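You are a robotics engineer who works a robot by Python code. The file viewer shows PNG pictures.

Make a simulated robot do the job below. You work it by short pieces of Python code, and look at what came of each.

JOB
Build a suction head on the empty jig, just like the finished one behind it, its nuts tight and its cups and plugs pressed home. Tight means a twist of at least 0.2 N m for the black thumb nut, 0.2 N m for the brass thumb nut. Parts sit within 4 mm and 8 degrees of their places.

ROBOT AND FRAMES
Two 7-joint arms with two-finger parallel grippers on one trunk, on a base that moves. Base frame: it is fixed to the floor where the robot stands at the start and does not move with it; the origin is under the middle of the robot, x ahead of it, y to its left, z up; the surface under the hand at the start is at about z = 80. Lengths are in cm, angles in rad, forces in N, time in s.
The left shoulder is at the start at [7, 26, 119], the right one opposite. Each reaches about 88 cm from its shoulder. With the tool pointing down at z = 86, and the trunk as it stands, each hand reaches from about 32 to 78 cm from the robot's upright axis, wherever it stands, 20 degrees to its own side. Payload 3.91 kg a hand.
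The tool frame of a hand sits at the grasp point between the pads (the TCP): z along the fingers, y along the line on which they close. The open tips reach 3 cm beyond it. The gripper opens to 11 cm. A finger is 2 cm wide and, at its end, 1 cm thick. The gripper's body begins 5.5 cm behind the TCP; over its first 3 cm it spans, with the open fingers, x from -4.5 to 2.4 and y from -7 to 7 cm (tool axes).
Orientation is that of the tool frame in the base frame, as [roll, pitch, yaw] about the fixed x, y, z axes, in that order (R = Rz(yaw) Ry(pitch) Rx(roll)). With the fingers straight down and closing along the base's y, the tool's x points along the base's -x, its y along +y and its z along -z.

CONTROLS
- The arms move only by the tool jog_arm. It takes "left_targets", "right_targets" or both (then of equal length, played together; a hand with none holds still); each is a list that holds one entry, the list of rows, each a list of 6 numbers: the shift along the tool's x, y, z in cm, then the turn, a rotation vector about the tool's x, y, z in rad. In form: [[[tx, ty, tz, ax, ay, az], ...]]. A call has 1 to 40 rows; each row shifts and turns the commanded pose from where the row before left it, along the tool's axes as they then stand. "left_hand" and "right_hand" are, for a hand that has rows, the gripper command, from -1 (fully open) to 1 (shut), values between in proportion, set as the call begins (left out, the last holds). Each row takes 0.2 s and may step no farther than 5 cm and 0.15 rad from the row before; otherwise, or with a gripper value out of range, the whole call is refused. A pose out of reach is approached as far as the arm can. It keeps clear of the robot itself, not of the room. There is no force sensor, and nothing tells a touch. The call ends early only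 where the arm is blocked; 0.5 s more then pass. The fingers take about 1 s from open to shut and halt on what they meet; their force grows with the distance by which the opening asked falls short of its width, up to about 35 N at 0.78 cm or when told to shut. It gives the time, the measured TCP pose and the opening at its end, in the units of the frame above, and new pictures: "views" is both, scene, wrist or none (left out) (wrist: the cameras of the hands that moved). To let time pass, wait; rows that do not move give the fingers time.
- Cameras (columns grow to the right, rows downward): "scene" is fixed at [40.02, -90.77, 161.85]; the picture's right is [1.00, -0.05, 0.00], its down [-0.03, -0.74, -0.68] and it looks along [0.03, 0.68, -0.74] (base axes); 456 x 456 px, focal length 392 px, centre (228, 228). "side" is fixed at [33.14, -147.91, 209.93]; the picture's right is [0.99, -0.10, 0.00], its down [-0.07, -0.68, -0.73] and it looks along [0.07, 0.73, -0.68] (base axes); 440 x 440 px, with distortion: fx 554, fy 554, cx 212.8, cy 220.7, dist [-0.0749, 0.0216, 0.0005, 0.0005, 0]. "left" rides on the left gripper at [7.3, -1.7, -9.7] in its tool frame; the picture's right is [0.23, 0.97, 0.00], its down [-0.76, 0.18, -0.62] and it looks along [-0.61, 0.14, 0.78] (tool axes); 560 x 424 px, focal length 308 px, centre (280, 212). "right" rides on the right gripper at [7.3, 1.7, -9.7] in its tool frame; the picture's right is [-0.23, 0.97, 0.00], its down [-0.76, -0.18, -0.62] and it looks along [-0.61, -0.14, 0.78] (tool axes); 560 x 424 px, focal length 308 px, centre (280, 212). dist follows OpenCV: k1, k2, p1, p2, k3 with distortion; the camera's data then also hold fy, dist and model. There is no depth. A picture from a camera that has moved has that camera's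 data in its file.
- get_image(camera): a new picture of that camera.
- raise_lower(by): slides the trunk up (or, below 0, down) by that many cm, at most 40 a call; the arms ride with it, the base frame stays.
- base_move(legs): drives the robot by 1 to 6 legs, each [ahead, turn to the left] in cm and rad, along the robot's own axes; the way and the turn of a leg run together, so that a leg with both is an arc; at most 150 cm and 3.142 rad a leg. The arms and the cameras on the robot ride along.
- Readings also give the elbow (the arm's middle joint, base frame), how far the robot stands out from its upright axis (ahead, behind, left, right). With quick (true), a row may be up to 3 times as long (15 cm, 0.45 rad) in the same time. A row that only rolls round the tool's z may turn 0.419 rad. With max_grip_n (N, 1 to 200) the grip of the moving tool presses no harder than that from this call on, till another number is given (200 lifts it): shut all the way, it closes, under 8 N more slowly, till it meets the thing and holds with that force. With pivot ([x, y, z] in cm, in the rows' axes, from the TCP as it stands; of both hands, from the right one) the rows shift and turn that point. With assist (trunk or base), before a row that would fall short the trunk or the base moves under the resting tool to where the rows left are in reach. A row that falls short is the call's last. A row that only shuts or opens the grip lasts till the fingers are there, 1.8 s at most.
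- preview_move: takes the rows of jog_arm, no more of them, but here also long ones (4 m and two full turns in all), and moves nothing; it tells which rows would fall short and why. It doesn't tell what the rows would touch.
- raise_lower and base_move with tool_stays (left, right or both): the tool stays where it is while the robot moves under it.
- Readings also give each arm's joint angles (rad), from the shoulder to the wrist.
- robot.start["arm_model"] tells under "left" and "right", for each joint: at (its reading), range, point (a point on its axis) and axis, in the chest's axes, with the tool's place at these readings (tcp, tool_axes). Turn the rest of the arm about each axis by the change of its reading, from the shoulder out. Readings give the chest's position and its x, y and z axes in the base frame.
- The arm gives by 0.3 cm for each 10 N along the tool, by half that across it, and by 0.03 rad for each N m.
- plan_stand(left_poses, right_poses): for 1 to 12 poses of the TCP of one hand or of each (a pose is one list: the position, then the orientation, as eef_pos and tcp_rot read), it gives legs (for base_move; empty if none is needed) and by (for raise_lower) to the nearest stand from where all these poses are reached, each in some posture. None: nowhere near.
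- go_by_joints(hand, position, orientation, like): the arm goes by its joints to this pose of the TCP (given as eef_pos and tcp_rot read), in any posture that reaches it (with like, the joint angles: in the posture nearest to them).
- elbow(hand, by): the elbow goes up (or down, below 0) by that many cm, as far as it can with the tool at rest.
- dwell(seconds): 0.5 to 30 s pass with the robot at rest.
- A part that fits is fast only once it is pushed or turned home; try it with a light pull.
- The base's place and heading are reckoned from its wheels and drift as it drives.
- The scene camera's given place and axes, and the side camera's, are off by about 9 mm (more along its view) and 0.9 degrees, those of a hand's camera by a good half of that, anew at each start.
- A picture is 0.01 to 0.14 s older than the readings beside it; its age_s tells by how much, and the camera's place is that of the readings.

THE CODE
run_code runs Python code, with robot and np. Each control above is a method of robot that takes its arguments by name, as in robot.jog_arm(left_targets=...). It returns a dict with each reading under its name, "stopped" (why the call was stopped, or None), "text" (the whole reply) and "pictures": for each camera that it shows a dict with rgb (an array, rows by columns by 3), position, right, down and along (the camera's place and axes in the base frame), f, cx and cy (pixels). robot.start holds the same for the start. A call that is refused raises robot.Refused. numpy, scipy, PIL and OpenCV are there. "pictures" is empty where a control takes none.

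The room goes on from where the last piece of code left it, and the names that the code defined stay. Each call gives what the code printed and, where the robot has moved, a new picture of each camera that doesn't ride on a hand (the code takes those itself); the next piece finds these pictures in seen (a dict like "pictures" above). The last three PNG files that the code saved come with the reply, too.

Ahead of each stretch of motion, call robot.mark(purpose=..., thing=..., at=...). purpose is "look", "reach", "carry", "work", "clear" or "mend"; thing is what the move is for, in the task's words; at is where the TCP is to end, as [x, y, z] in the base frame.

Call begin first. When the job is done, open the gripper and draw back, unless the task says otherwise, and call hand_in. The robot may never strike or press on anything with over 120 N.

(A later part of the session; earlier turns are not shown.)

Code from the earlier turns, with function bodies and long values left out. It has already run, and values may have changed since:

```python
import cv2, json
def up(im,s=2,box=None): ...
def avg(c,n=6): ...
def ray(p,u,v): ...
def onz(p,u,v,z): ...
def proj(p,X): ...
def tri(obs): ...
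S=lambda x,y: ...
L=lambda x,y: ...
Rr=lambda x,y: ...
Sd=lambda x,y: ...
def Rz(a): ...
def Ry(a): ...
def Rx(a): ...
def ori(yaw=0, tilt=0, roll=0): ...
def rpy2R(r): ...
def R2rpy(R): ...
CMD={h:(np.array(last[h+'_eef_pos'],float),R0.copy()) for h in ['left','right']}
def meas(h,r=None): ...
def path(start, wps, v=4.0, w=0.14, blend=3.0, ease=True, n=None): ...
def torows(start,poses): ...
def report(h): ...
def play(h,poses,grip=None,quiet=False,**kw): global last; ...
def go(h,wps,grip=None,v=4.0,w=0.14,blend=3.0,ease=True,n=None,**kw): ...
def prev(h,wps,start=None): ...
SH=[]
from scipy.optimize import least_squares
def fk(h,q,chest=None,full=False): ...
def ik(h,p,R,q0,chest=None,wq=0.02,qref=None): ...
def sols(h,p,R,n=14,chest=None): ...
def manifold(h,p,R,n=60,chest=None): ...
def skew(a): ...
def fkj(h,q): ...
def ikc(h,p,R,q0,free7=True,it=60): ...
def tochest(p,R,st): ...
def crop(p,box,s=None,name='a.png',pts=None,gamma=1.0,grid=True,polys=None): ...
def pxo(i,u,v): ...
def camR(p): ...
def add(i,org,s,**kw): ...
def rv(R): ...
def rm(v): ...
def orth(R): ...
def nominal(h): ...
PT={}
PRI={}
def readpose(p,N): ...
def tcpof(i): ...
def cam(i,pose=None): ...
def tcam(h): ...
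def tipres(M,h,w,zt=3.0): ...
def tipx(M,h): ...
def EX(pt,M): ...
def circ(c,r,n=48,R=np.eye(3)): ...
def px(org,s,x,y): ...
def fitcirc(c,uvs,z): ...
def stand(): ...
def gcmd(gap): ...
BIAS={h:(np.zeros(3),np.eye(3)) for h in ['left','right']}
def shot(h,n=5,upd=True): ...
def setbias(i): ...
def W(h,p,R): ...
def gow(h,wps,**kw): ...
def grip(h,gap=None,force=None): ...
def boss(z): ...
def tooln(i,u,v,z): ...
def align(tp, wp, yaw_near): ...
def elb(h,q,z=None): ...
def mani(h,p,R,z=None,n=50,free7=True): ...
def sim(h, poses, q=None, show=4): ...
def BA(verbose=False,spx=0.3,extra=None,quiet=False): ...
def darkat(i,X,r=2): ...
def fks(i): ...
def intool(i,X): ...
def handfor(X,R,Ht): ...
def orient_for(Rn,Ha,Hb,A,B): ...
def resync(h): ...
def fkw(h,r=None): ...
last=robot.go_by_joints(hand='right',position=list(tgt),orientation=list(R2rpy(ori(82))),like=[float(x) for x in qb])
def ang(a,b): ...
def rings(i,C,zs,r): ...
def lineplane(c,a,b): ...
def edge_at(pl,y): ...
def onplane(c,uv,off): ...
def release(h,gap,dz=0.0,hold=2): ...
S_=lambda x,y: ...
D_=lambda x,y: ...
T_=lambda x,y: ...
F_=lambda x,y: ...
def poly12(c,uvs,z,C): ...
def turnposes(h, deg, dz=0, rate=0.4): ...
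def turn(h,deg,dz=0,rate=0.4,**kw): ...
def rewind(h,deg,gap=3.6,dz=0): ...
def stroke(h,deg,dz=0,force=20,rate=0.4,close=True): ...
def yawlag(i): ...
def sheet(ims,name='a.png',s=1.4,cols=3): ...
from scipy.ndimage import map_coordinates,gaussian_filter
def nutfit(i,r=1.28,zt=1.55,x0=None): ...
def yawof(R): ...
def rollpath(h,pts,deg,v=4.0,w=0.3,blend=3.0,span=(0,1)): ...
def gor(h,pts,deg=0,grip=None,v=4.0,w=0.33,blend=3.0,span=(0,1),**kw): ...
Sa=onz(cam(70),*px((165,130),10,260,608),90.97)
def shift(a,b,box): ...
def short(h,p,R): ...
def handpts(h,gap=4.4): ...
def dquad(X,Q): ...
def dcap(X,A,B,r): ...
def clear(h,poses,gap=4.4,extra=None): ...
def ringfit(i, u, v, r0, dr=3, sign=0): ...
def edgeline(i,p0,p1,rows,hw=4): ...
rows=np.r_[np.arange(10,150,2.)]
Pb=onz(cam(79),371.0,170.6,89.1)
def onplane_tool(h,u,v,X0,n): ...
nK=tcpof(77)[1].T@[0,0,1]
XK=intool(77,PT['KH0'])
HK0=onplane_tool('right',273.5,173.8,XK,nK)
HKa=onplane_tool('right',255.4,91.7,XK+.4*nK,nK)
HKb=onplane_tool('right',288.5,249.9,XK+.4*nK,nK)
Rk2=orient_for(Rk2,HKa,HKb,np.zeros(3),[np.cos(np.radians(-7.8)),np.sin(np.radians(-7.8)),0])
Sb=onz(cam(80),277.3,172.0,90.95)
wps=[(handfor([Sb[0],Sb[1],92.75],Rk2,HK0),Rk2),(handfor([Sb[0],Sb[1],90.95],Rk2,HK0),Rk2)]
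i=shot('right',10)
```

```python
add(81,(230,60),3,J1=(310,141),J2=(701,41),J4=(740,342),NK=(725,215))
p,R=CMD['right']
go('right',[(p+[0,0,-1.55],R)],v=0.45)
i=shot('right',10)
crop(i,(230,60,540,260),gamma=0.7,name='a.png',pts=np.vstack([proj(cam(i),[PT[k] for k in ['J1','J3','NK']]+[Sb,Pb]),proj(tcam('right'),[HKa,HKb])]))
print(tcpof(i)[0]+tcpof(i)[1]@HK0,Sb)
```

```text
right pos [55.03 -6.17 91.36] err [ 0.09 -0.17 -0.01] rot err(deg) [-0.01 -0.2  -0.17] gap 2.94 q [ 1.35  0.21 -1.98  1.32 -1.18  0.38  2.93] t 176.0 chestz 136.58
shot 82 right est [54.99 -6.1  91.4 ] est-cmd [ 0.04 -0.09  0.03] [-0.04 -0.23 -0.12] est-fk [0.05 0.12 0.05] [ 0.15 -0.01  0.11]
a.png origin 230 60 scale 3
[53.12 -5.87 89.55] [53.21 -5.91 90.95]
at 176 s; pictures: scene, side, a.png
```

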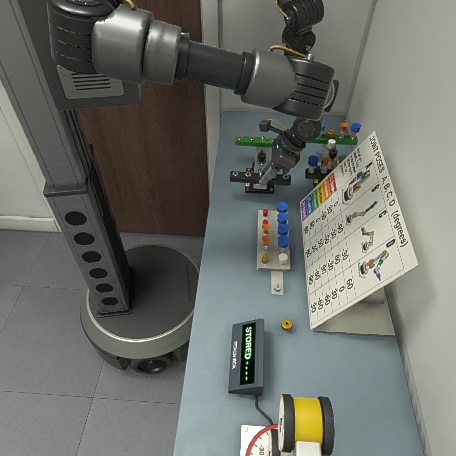

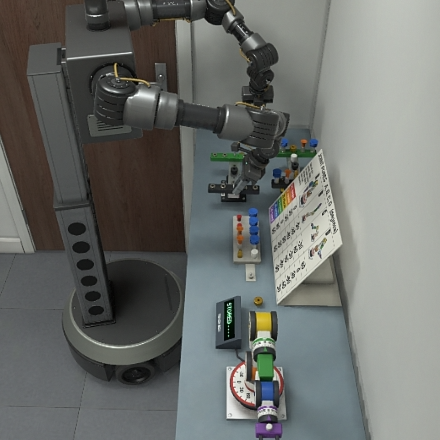

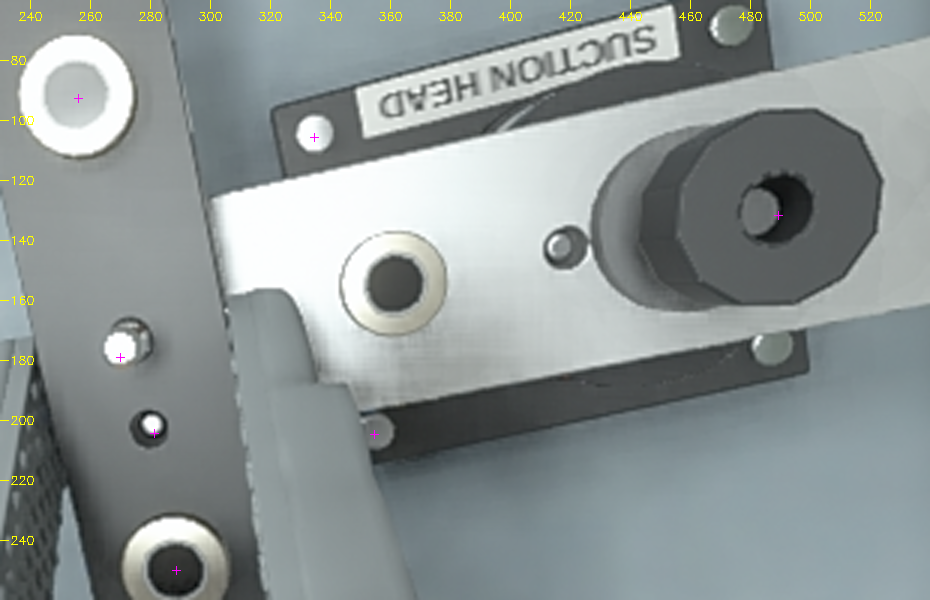

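```python
add(82,(230,60),3,J1=(315,133),J4=(771,346),NK=(777,208))
robot.mark(purpose='clear',thing='the black bar on the beam',at=[56,-8,97])
release('right',4.5,0.12,hold=1)
setbias(81)
p0=tcpof(82)[0]; n2=PT['N2']
wps=[(p0+[1,-0.2,5],Rk2),((54.5,-24,97),ori(50,-10)),((55.3,-44,94),ori(110)),((n2[0],n2[1],89),ori(120))]
ps=path(CMD['right'],wps,w=0.148); clear('right',ps+[(np.array([n2[0],n2[1],83.7]),ori(120))]); q=sim('right',ps,show=6)
robot.mark(purpose='reach',thing='the brass thumb nut by the sign',at=[n2[0],n2[1],83.7])
gow('right',wps,w=0.148)
i=shot('right',10)
crop(i,(210,80,350,220),gamma=0.8,name='a.png',pts=proj(cam(i),[n2]))
j=shot('left',6)
```

```text
{'sign': (2.2, 19, [1.0, -3.2, 3.0]), 'modelK': (4.5, 0, [-4.5, 2.5, -5.5]), 'box': (1.4, 19, [-1.0, 3.8000000000000003, 0.5])}
0 [55.27 -6.1  93.05] q [ 1.38  0.22 -1.96  1.35 -1.2   0.39  2.94] elbow [ 56.52 -25.93 128.13] m 0.06 j7 e 0.00
6 [ 54.95 -18.58  96.82] q [ 1.57  0.46 -2.12  1.8  -1.19  0.1   2.42] elbow [ 55.99 -34.9  134.84] m 0.28 j5 e 0.00
12 [ 54.93 -34.66  95.4 ] q [ 1.65  0.88 -2.32  1.95 -0.99 -0.19  1.25] elbow [ 48.29 -49.27 136.54] m 0.25 j3 e 0.00
18 [ 55.77 -48.27  89.  ] q [ 1.56  1.08 -2.46  1.6  -0.67 -0.02  0.09] elbow [ 42.49 -54.61 133.94] m 0.11 j3 e 0.00
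elbow y range -54.98315471032197 -25.929450778397854
right pos [ 55.62 -48.23  89.13] err [-0.   -0.13  0.01] rot err(deg) [-0.29 -0.16  0.11] gap 4.54 q [ 1.41  1.16 -2.15  1.6  -0.85 -0.09  0.01] t 181.1 chestz 135.82
shot 83 right est [ 55.6  -48.18  89.18] est-cmd [-0.02 -0.08  0.07] [-0.26 -0.23  0.05] est-fk [ 0.09 -0.    0.12] [0.03 0.02 0.03]
a.png origin 210 80 scale 7
shot 84 left est [65.1  28.01 99.08] est-cmd [0.   0.04 0.24] [0.05 0.07 0.16] est-fk [ 0.17  0.07 -0.07] [0.02 0.06 0.07]
at 181 s; pictures: scene, side, a.png
```

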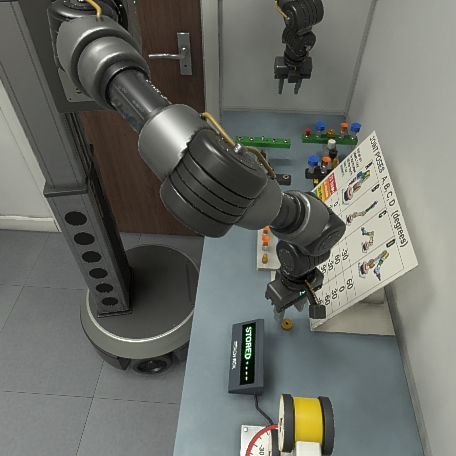

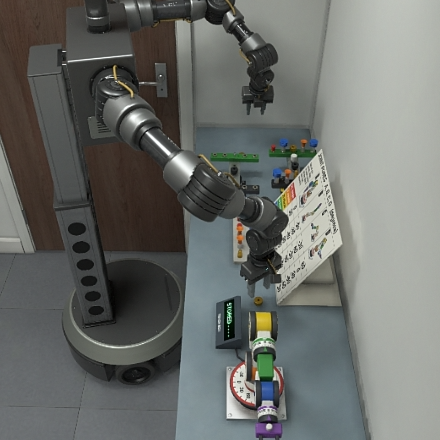

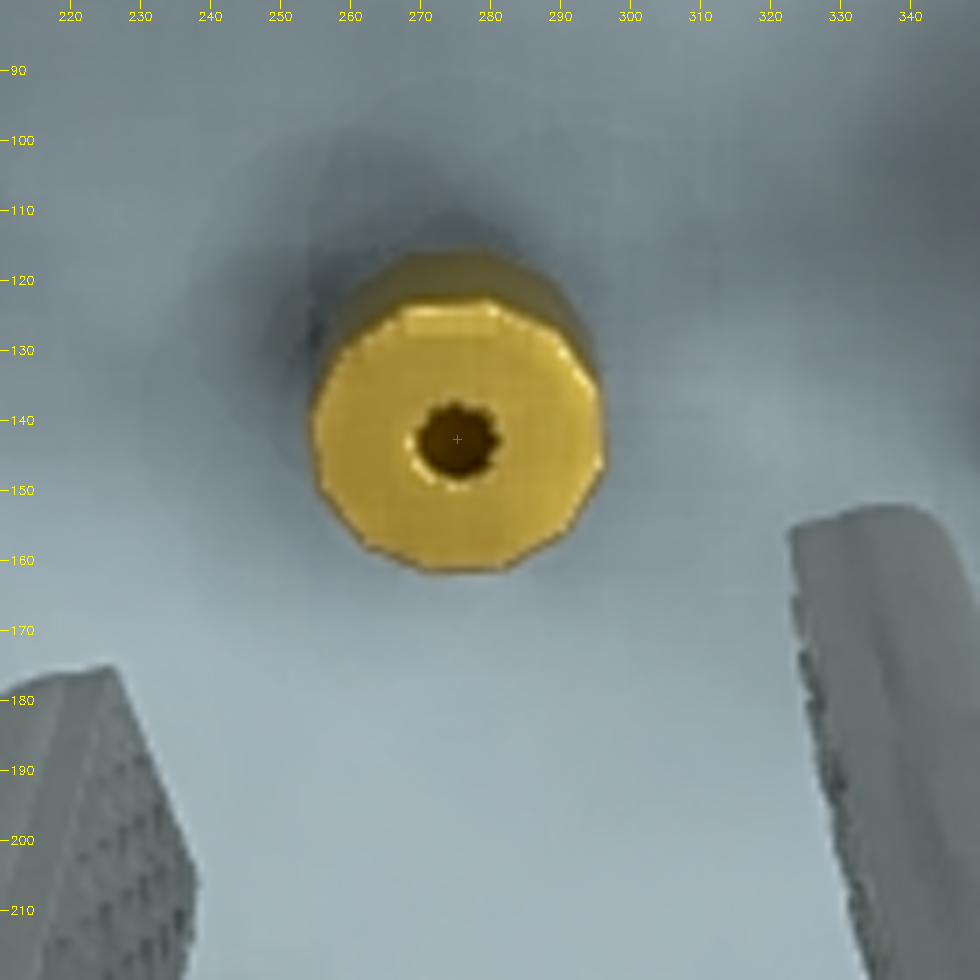

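```python
add(83,(210,80),7,N2=(457,441))
BA(['N2','BN'],quiet=True)
def ik_q3(h,p,R,q3,q0):
    pc,Rc=tochest(p,R,stand()); q=q0.copy(); q[2]=q3; idx=[0,1,3,4,5,6]
    for k in range(40):
        a,Q,J,_=fkj(h,q); e=np.r_[pc-a,30*rv(Rc@Q.T)]; Jr=J[:,idx]; dq=Jr.T@np.linalg.solve(Jr@Jr.T+.5*np.eye(6),e); q[idx]+=dq*min(1,.3/max(np.abs(dq).max(),1e-9))
    return q
bn=PT['BN']; Sa=onz(cam(70),*px((165,130),10,260,608),90.97)
wA=[((61,25.5,90),ori(272,-14)),((bn[0],bn[1],85.8),ori(275,-2)),((bn[0],bn[1],83.65),ori(275))]
wB=[((bn[0],bn[1]-0.2,87),ori(276,-3)),((58.5,19.5,95),ori(290,-12)),((56,13,97),ori(335,-3)),((Sa[0],Sa[1],95.8),ori(348))]
q0=np.array(last['left_joint angles'])
for p,R in path(CMD['left'],wA,v=3)+path(wA[-1],wB,v=3):
    qq=[ik_q3('left',p,R,a,q0) for a in (-2.2,-2.0,-1.85)]; print(p,[round(float(elb('left',q)[3][1]),1) for q in qq],'q5',[round(float(q[4]),2) for q in qq],'q7 %.2f'%qq[1][6])
```

```text
rms px 0.15
N2 [ 55.77 -48.27  82.  ] +- [0.03 0.03 0.06]
BN [59.75 22.38 81.97] +- [0.02 0.02 0.04]
[64.63 27.69 97.85] [33.8, 35.3, 35.9] q5 [-1.27, -1.42, -1.52] q7 1.00
[63.71 27.13 95.85] [34.0, 35.5, 36.1] q5 [-1.24, -1.39, -1.49] q7 1.03
[62.55 26.44 93.36] [34.2, 35.7, 36.4] q5 [-1.2, -1.35, -1.45] q7 1.06
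[61.43 25.61 90.83] [34.3, 35.7, 36.4] q5 [-1.16, -1.3, -1.4] q7 1.08
[60.57 24.38 88.53] [35.1, 36.5, 37.2] q5 [-1.07, -1.21, -1.31] q7 1.08
[59.89 22.72 85.95] [36.1, 37.5, 38.1] q5 [-0.95, -1.09, -1.18] q7 1.07
[59.75 22.38 84.6 ] [36.6, 37.9, 38.6] q5 [-0.89, -1.03, -1.12] q7 1.04
[59.75 22.38 83.65] [36.6, 38.0, 38.6] q5 [-0.86, -1.0, -1.09] q7 1.02
[59.75 22.32 84.76] [36.5, 37.9, 38.5] q5 [-0.89, -1.03, -1.13] q7 1.05
[59.7  22.1  86.66] [36.0, 37.5, 38.2] q5 [-0.94, -1.09, -1.19] q7 1.12
[59.35 21.33 89.55] [34.8, 36.3, 37.1] q5 [-1.02, -1.18, -1.29] q7 1.28
[58.94 20.44 92.21] [33.2, 34.9, 35.6] q5 [-1.09, -1.26, -1.37] q7 1.44
[58.65 19.78 93.61] [31.6, 33.2, 34.0] q5 [-1.15, -1.32, -1.44] q7 1.55
[58.27 18.85 94.7 ] [31.5, 33.3, 34.0] q5 [-1.13, -1.31, -1.43] q7 1.71
[57.8  17.66 95.49] [31.4, 33.2, 34.0] q5 [-1.1, -1.29, -1.42] q7 1.87
[57.31 16.39 95.96] [31.2, 33.0, 33.9] q5 [-1.07, -1.26, -1.39] q7 2.03
[56.84 15.19 96.32] [31.0, 32.9, 33.7] q5 [-1.04, -1.23, -1.37] q7 2.19
[56.35 13.9  96.6 ] [30.6, 32.6, 33.5] q5 [-1.0, -1.2, -1.34] q7 2.36
[55.98 12.95 96.64] [30.6, 32.6, 33.5] q5 [-0.97, -1.18, -1.32] q7 2.51
[55.75 12.34 96.44] [30.5, 32.6, 33.6] q5 [-0.95, -1.16, -1.3] q7 2.66
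[55.57 11.85 96.02] [30.3, 32.4, 33.4] q5 [-0.95, -1.15, -1.29] q7 2.75
[55.47 11.59 95.8 ] [30.2, 32.3, 33.3] q5 [-0.94, -1.14, -1.28] q7 2.80
at 181 s; pictures: none, as the robot has not moved
```

```python
BIAS['left']=(np.array([-0.05,0.0,0.15]),Rz(0.1)@Rx(0.12))
robot.mark(purpose='reach',thing='the brass thumb nut on the left',at=[bn[0],bn[1],83.65])
gow('left',[wA[0],((bn[0],bn[1],87),ori(275,-3))],v=3)
i=shot('left'); print(last['left_elbow'])
crop(i,(210,80,350,220),gamma=0.8,name='a.png',pts=proj(cam(i),[bn]))
```

```text
left pos [59.72 22.46 87.25] err [-0.08  0.08  0.4 ] rot err(deg) [0.15 0.09 0.27] gap 4.19 q [ 1.38  0.23 -2.1   1.38 -1.02 -0.1   1.16] t 182.9 chestz 135.83
shot 85 left est [59.75 22.44 87.26] est-cmd [-0.05  0.05  0.41] [0.17 0.12 0.37] est-fk [ 0.08 -0.07  0.11] [-0.09  0.05 -0.14]
[49.57, 37.31, 127.1]
a.png origin 210 80 scale 7
at 183 s; pictures: scene, side, a.png
```

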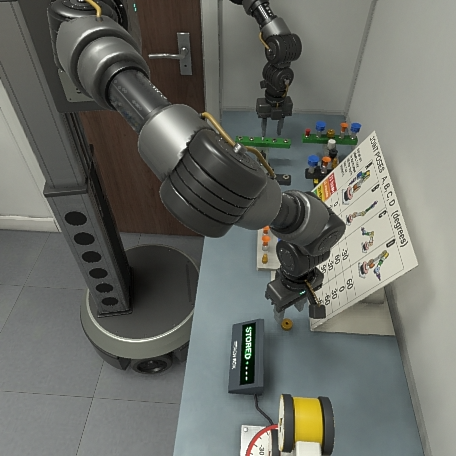

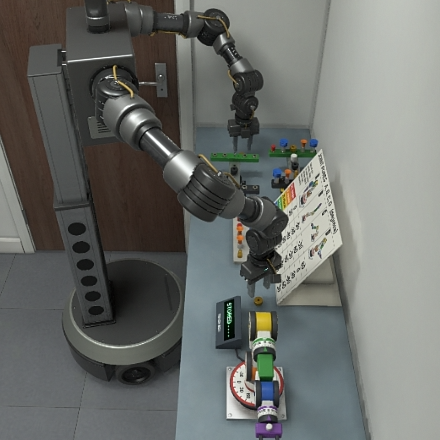

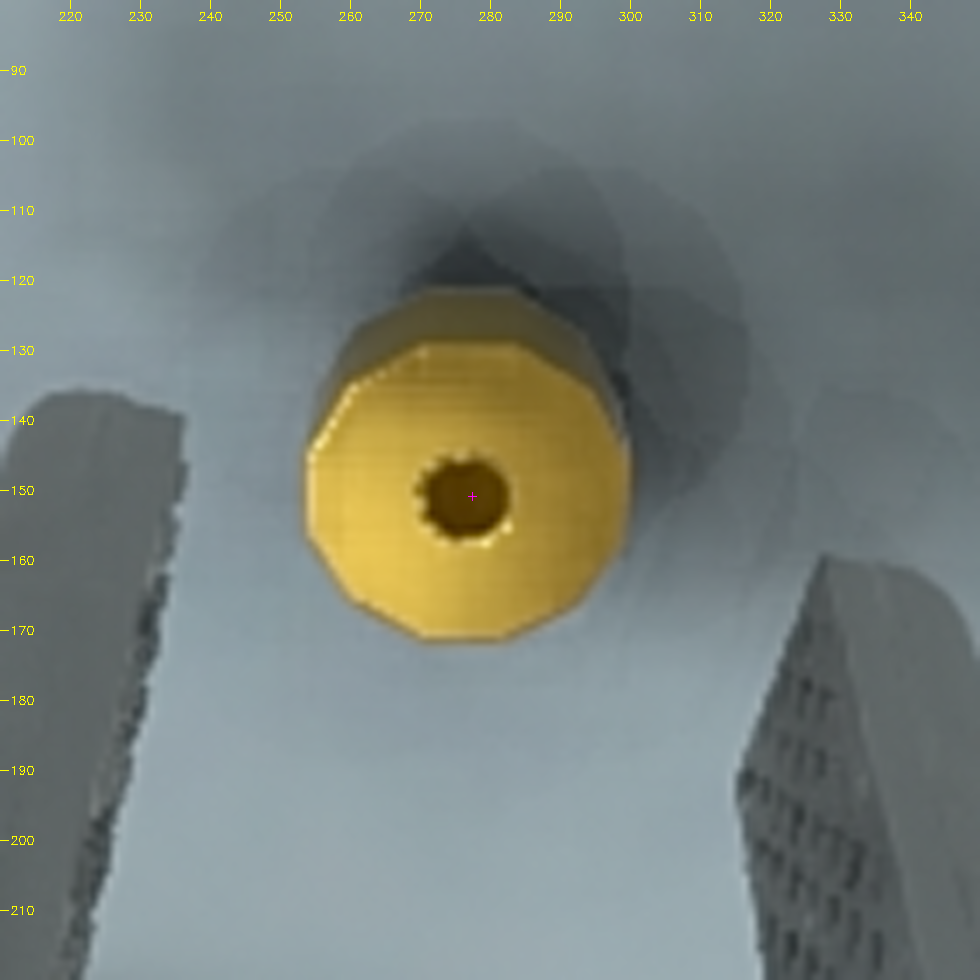

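```python
add(85,(210,80),7,BN=(465,497)); BA(['BN'],quiet=True); setbias(85); bn=PT['BN']
V=[(425,343),(515,343),(595,385),(628,450),(627,530),(585,600),(505,641),(425,641),(350,598),(305,520),(307,450),(350,380)]
va,r,k=poly12(cam(85),[px((210,80),7,*q) for q in V],bn[2],bn); print(va,r,k)
yn=(va+15)%30+270; print(yn)
gow('left',[((bn[0],bn[1],84.8),ori(yn)),((bn[0],bn[1],83.65),ori(yn))],v=1.5,blend=0.6)
grip('left',force=25); assert 2.1<last['left_finger_gap']<2.8
iN=shot('left'); crop(iN,(215,115,345,245),gamma=0.8,name='b.png')
wB=[((bn[0],bn[1]-0.2,87),ori(yn+1,-3)),((58.5,19.5,95),ori(yn+15,-12)),((56,13,97.2),ori(338,-3)),((Sa[0],Sa[1],95.7),ori(350))]
robot.mark(purpose='carry',thing="the brass thumb nut, onto the green bar's stud",at=[Sa[0],Sa[1],94])
gow('left',wB,v=3.5,blend=2)
print([l for l in last['text'].split('\n') if 'allow' in l])
i=shot('left')
crop(i,(60,0,420,280),gamma=0.8,name='a.png',pts=proj(cam(i),[PT[k] for k in ['J1','J2','J4','NK']]+[Sa]))
```

```text
rms px 0.15
BN [59.75 22.38 81.97] +- [0.02 0.02 0.04]
2.6260044947930776 1.2942930121841254 0.8809801081851377
287.62600449479305
left pos [59.76 22.38 83.51] err [-0.    0.07  0.27] rot err(deg) [0.13 0.44 0.23] gap 4.19 q [ 1.28  0.24 -2.05  1.28 -0.96 -0.12  1.26] t 184.4 chestz 135.82
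left pos [59.74 22.37 83.56] err [-0.02  0.06  0.32] rot err(deg) [ 0.13 -0.11  0.4 ] gap 2.34 q [ 1.28  0.25 -2.05  1.29 -0.96 -0.13  1.26] t 186.0 chestz 135.83
shot 86 left est [59.77 22.34 83.55] est-cmd [0.   0.03 0.31] [ 0.16 -0.11  0.36] est-fk [ 0.11 -0.01  0.02] [-0.01  0.1   0.07]
b.png origin 215 115 scale 7
left pos [55.52 11.6  95.52] err [0.04 0.08 0.23] rot err(deg) [0.05 0.26 0.08] gap 2.34 q [ 1.46  0.12 -1.93  1.64 -1.21 -0.13  2.8 ] t 188.8 chestz 136.05
["left joints allow a turn about the tool's z of: [5.934, -0.175]"]
shot 87 left est [55.51 11.55 95.59] est-cmd [0.03 0.03 0.3 ] [0.06 0.28 0.02] est-fk [ 0.13  0.05 -0.08] [0.03 0.01 0.07]
a.png origin 60 0 scale 3
at 189 s; pictures: scene, side, b.png, a.png
```

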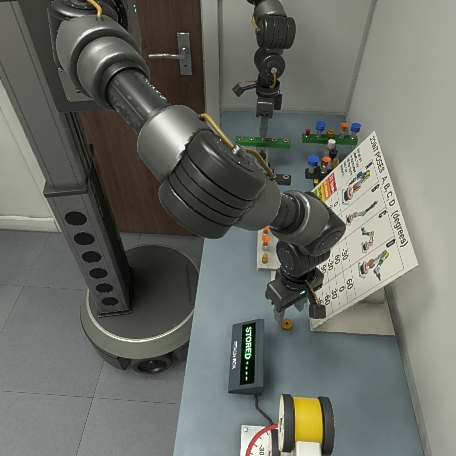

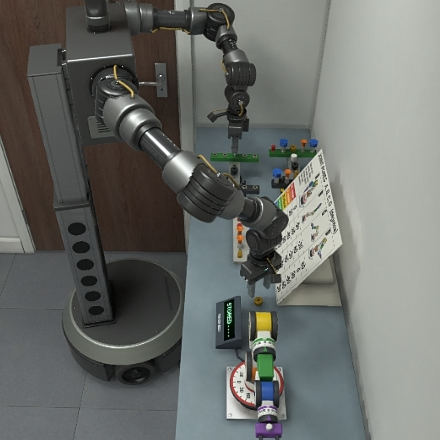

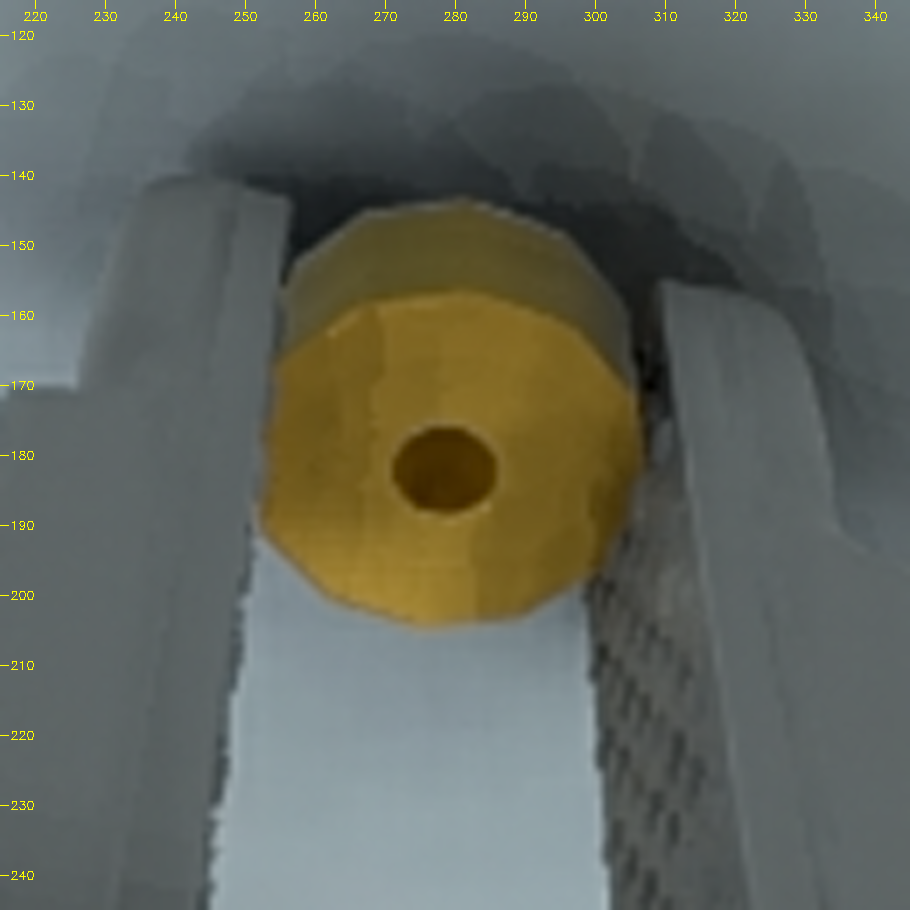

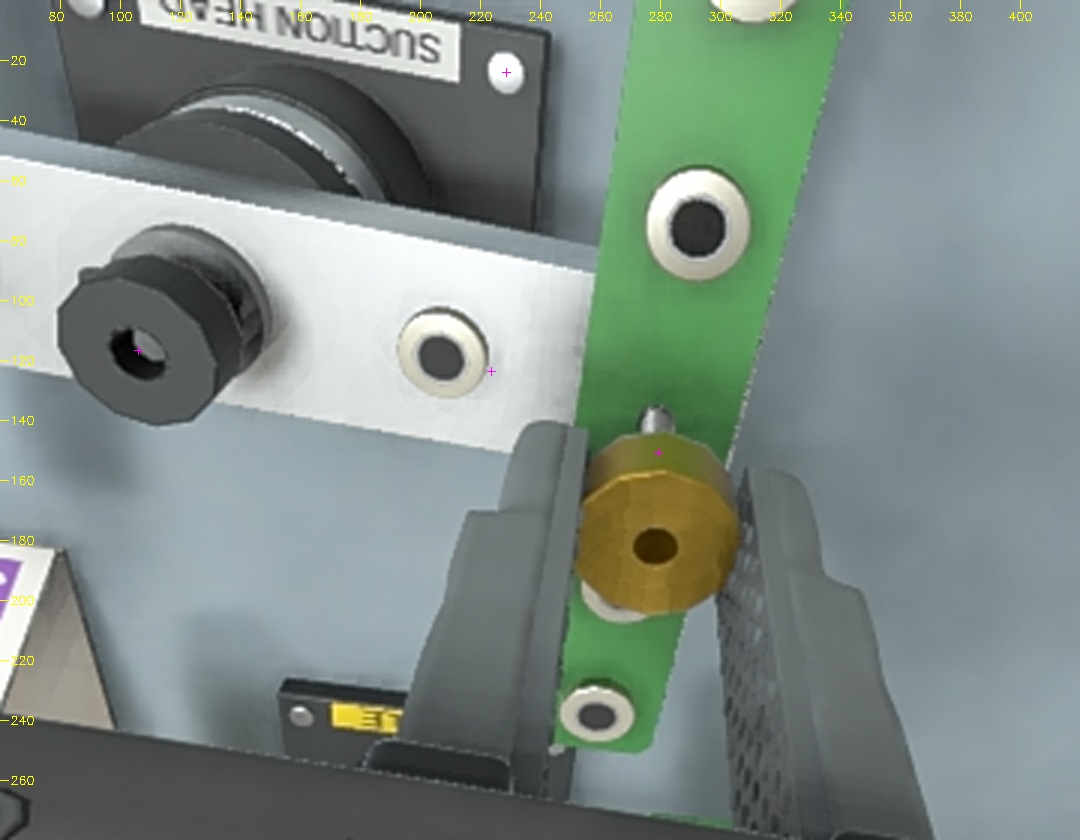

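```python
add(75,(100,0),3,GP4=(257,66),GP3=(336,287),GP2=(447,595),GP1=(486,708),Q1=(588,385),Q2=(1032,286),GS=(391,480))
add(87,(60,0),3,GP2=(698,228),GP4=(598,716),Q1=(441,358),NK=(139,353),J2=(506,72),S1=(301,716))
add(80,(230,60),4,Q2=(485,378)); add(79,(190,0),3,Q2=(747,393))
PRI['GS']=(90.95,0.05); PRI['GP3']=(90.0,0.05); PRI['GP1']=(90.0,0.05)
BA(['GP1','GP2','GP3','GP4','GS','Q1','Q2','NK'],quiet=True); setbias(87)
print((PT['GP2']+PT['GP3'])/2, 'stud base',onz(cam(87),*px((60,0),3,657,421),89.6))
HN=tooln(87,278.5,182.1,1.58); print(HN,tcpof(87)[0]+tcpof(87)[1]@HN)
```

```text
rms px 0.15
GP1 [48.29 12.53 90.  ] +- [0.06 0.04 0.05]
GP2 [51.96 11.98 90.09] +- [0.02 0.02 0.05]
GP3 [59.06 11.06 90.  ] +- [0.03 0.03 0.05]
GP4 [62.65 10.56 90.05] +- [0.02 0.02 0.05]
GS [55.5  11.56 90.95] +- [0.04 0.03 0.05]
Q1 [54.97  7.41 88.53] +- [0.02 0.02 0.05]
Q2 [53.74 -1.71 88.46] +- [0.02 0.02 0.04]
NK [54.31  2.87 90.59] +- [0.01 0.01 0.03]
[55.51 11.52 90.05] stud base [55.51 11.53 89.6 ]
[ 0.07 -0.    1.58] [55.43 11.53 93.96]
at 189 s; pictures: none, as the robot has not moved
```

```python
import inspect
crop(87,(180,100,420,340),4,'a.png')
```

```text
a.png origin 180 100 scale 4
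at 189 s; pictures: a.png
```

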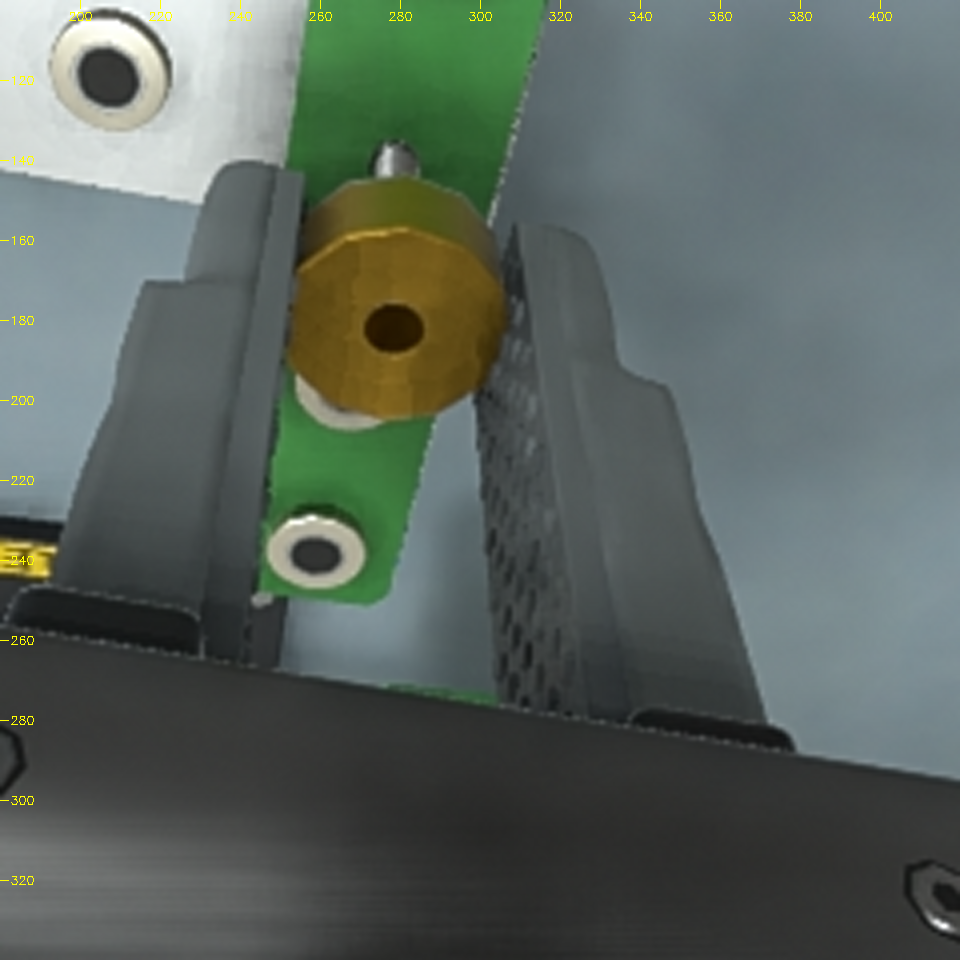

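```python
R=ori(350)
pa=handfor([55.51,11.545,93.3],R,HN); pb=handfor([55.51,11.545,92.25],R,HN)
robot.mark(purpose='carry',thing='brass thumb nut onto the green bar stud',at=pb.round(1).tolist())
r=gow('left',[(pa,R),(pb,R)],v=0.35,blend=0.2)
i=shot('left'); print(yawlag(i))
crop(i,(180,60,420,300),4,'a.png')
```

```text
left pos [55.56 11.49 93.94] err [-0.   -0.04  0.36] rot err(deg) [ 0.12 -0.03  0.11] gap 2.34 q [ 1.43  0.11 -1.94  1.61 -1.19 -0.16  2.78] t 190.3 chestz 136.04
shot 88 left est [55.57 11.55 93.87] est-cmd [0.01 0.02 0.29] [0.08 0.01 0.13] est-fk [ 0.1  -0.02 -0.1 ] [0.07 0.11 0.03]
(0.13, 0.1)
a.png origin 180 60 scale 4
at 190 s; pictures: scene, side, a.png
```

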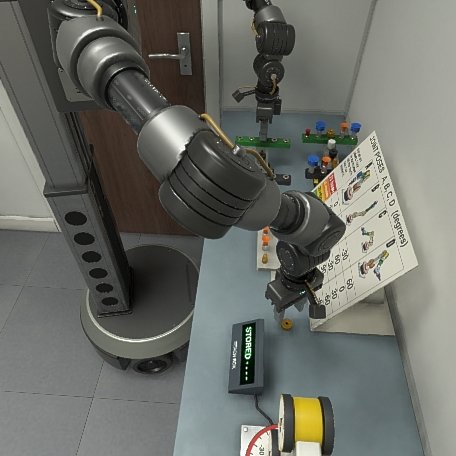

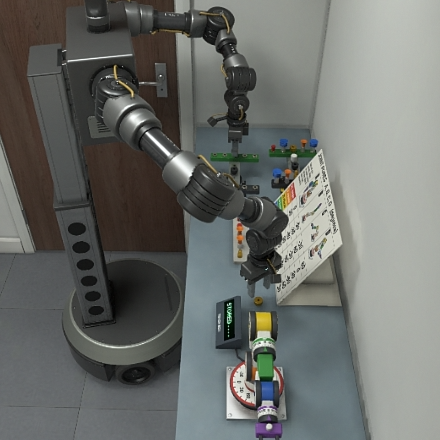

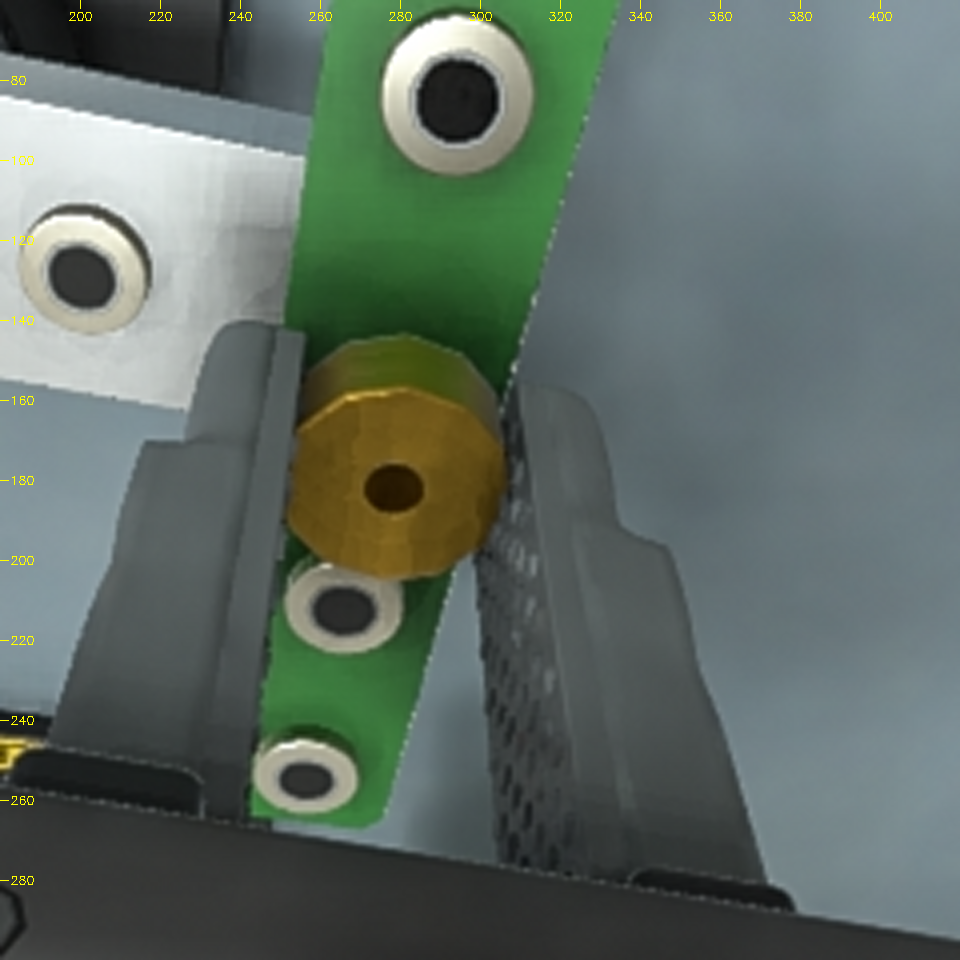

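```python
pb=handfor([55.51,11.545,91.9],R,HN)
r=gow('left',[(pb,R)],v=0.2,blend=0.2)
i=shot('left'); print(yawlag(i))
f=nutfit(i,r=1.19,zt=1.58); print({k:v for k,v in f.items() if k!='U'})
crop(i,(220,120,340,240),8,'a.png',polys=[f['U']])
```

```text
left pos [55.59 11.53 93.75] err [0.03 0.   0.52] rot err(deg) [ 0.12 -0.03  0.11] gap 2.34 q [ 1.43  0.11 -1.94  1.6  -1.19 -0.16  2.77] t 191.2 chestz 136.06
shot 89 left est [55.54 11.5  93.77] est-cmd [-0.02 -0.03  0.54] [ 0.09 -0.02  0.14] est-fk [-0.03 -0.15 -0.04] [-0.06  0.02  0.03]
(0.14, 0.1)
{'rel': np.float64(-8.6), 'world': np.float64(26.5), 'x': array([0.07, 0.02, 1.27, 1.27])}
a.png origin 220 120 scale 8
at 191 s; pictures: scene, side, a.png
```

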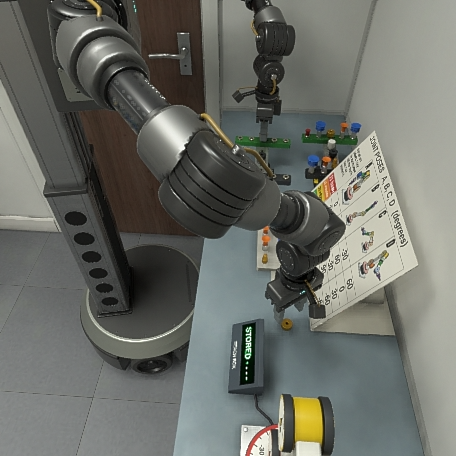

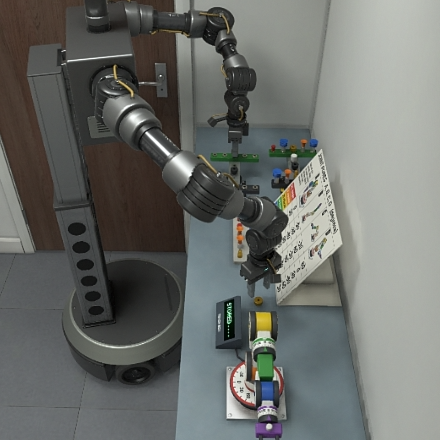

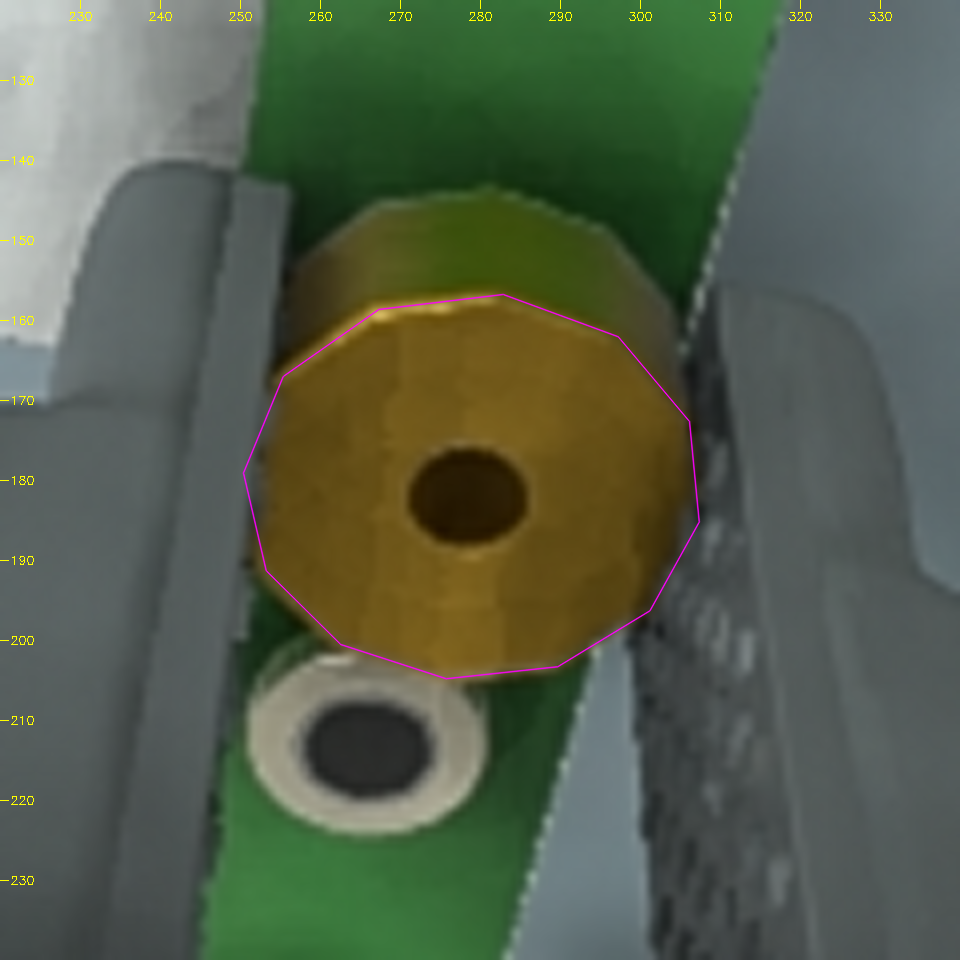

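```python
robot.mark(purpose='work',thing='screw down the brass thumb nut on the green bar',at=[55.5,11.5,93.4])
r=stroke('left',-330,dz=-0.05,force=20,close=False)
i=shot('left'); print(yawlag(i))
f=nutfit(i,r=1.27,zt=1.58); print({k:v for k,v in f.items() if k!='U'})
crop(i,(180,60,420,300),4,'a.png',polys=[f['U']])
```

```text
left pos [55.49 11.68 93.55] err [-0.07  0.15  0.37] rot err(deg) [0.07 0.03 0.09] gap 2.34 q [ 1.61  0.   -2.28  1.66 -0.86 -0.02 -2.84] t 194.8 chestz 135.78
shot 90 left est [55.64 11.62 93.59] est-cmd [0.08 0.09 0.42] [0.07 0.   0.03] est-fk [0.12 0.02 0.08] [ 0.08  0.13 -0.07]
(0.03, 0.11)
{'rel': np.float64(-10.1), 'world': np.float64(24.9), 'x': array([0.13, 0.  , 1.21, 1.34])}
a.png origin 180 60 scale 4
at 195 s; pictures: scene, side, a.png
```

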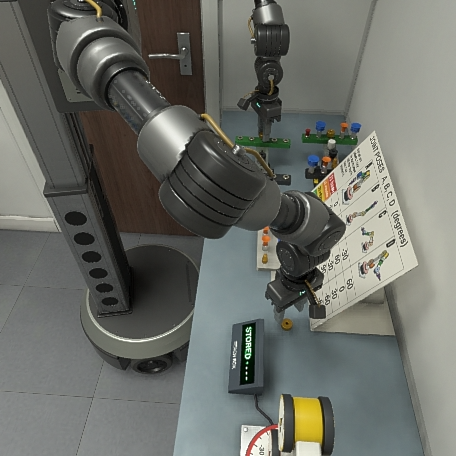

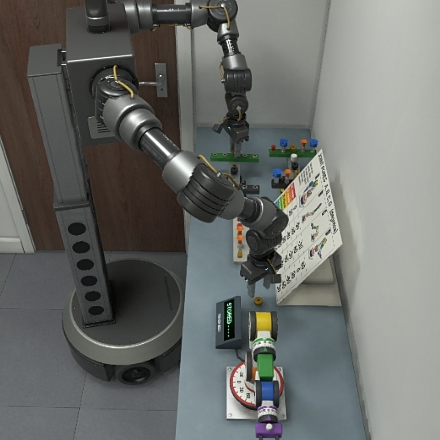

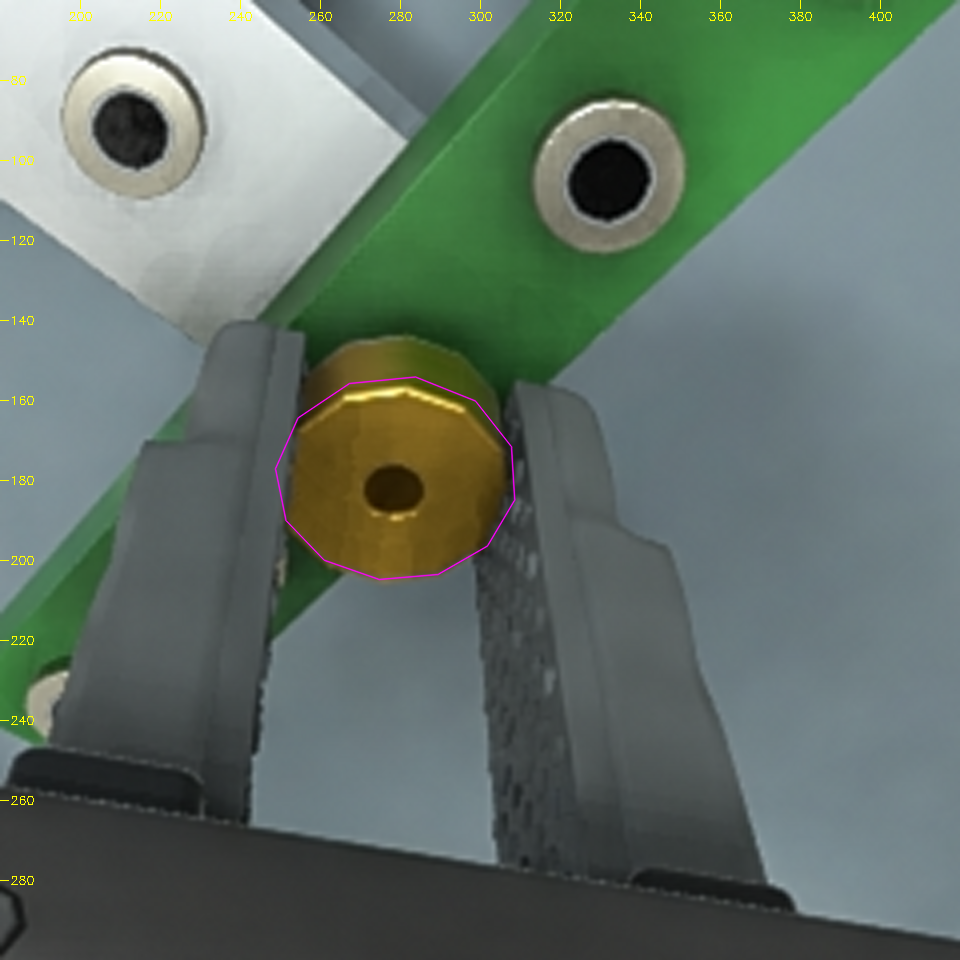

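```python
for k in range(2):
    rewind('left',330)
    r=stroke('left',-330,dz=-0.04,force=20)
    i=shot('left'); print(yawlag(i))
    f=nutfit(i,r=1.27,zt=1.5); print({k:v for k,v in f.items() if k!='U'})
    crop(i,(180,60,420,300),4,'a%d.png'%k,polys=[f['U']])
```

```text
left pos [55.55 11.54 93.49] err [-0.01  0.01  0.35] rot err(deg) [-0.06  0.04 -0.08] gap 2.38 q [ 1.61 -0.01 -2.3   1.65 -0.84 -0.02 -2.84] t 203.6 chestz 136.43
shot 91 left est [55.5  11.52 93.48] est-cmd [-0.06 -0.01  0.34] [-0.05  0.09 -0.09] est-fk [ 0.11 -0.01 -0.06] [ 0.03 -0.04 -0.05]
(-0.09, -0.04)
{'rel': np.float64(7.1), 'world': np.float64(12.0), 'x': array([-0.07,  0.02,  1.26,  1.27])}
a0.png origin 180 60 scale 4
left pos [55.56 11.42 93.49] err [-0.   -0.11  0.39] rot err(deg) [-0.    0.43  0.09] gap 2.35 q [ 1.61 -0.02 -2.32  1.64 -0.82 -0.   -2.83] t 212.6 chestz 136.41
shot 92 left est [55.6  11.46 93.48] est-cmd [ 0.04 -0.07  0.38] [0.04 0.41 0.01] est-fk [ 0.18 -0.1   0.06] [-0.03  0.    0.02]
(0.01, -0.0)
{'rel': np.float64(-6.7), 'world': np.float64(28.4), 'x': array([-0.04, -0.01,  1.26,  1.29])}
a1.png origin 180 60 scale 4
at 213 s; pictures: scene, side, a0.png, a1.png
```

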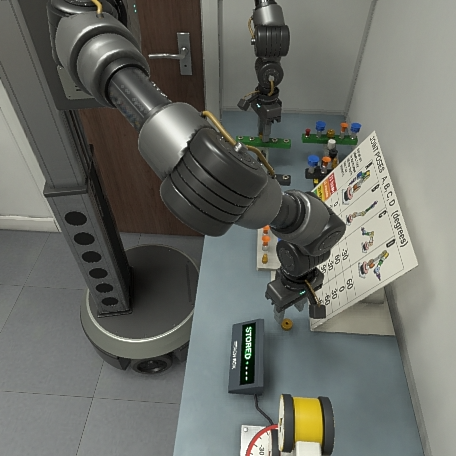

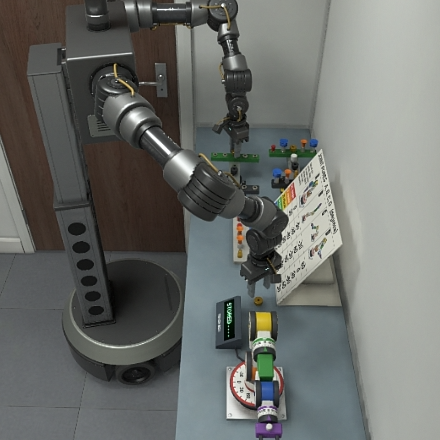

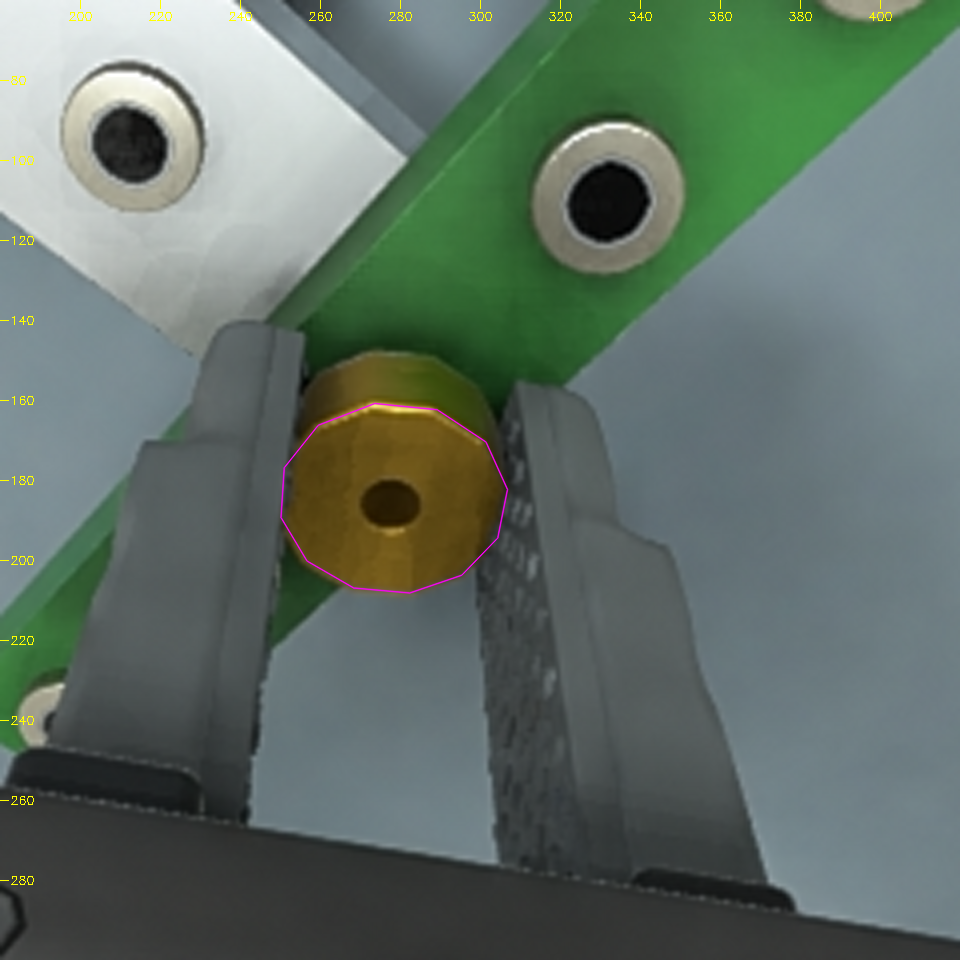

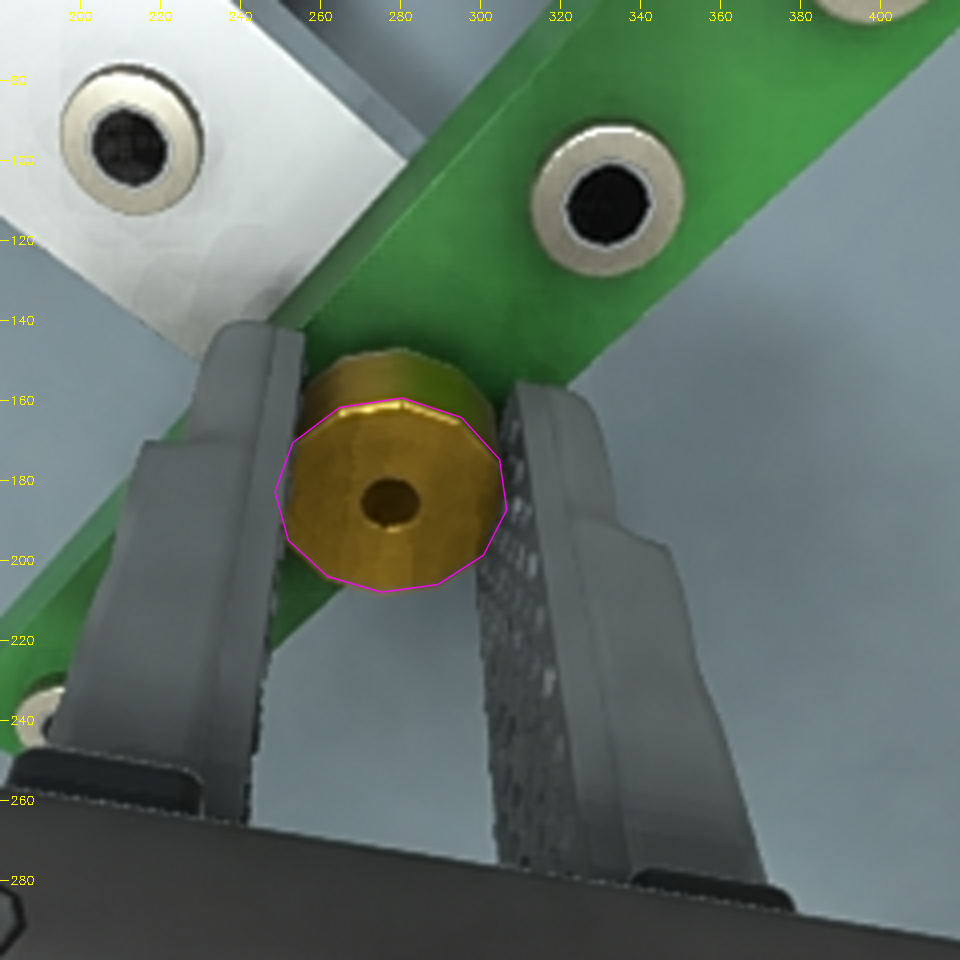

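```python
add(88,(180,60),4,GP2=(457,100),Q1=(82,277),GP3=(344,609),GP4=(306,778))
add(90,(180,60),4,GP2=(609,180),Q1=(131,130))
add(91,(180,60),4,GP2=(608.5,202),Q1=(130,145))
add(92,(180,60),4,GP2=(608,205),Q1=(129,147))
BA(['GP2','Q1','GS'],quiet=True)
def onaxis(i,u,v,xy):
    c=cam(i); A=onz(c,u,v,90.); B=onz(c,u,v,95.); d=(B-A)/5
    t=np.dot(np.array(xy)-A[:2],d[:2])/np.dot(d[:2],d[:2]); X=A+t*d; return X
for i,(x,y) in {88:(394,488),90:(393,489),91:(390.5,503),92:(390.5,502.5)}.items():
    print(i,onaxis(i,*px((180,60),4,x,y),PT['GS'][:2]),tcpof(i)[0])
```

```text
rms px 0.19
 big 28 J1 [0.27 1.  ]
 big 75 J3 [-0.05  1.  ]
GP2 [52.02 12.   90.06] +- [0.02 0.02 0.04]
Q1 [55.    7.4  88.46] +- [0.02 0.02 0.04]
GS [55.54 11.53 90.95] +- [0.04 0.03 0.05]
88 [55.54 11.55 92.26] [55.58 11.54 93.88]
90 [55.54 11.52 92.07] [55.62 11.58 93.6 ]
91 [55.55 11.51 91.96] [55.49 11.5  93.45]
92 [55.55 11.5  91.92] [55.49 11.49 93.43]
at 213 s; pictures: none, as the robot has not moved
```

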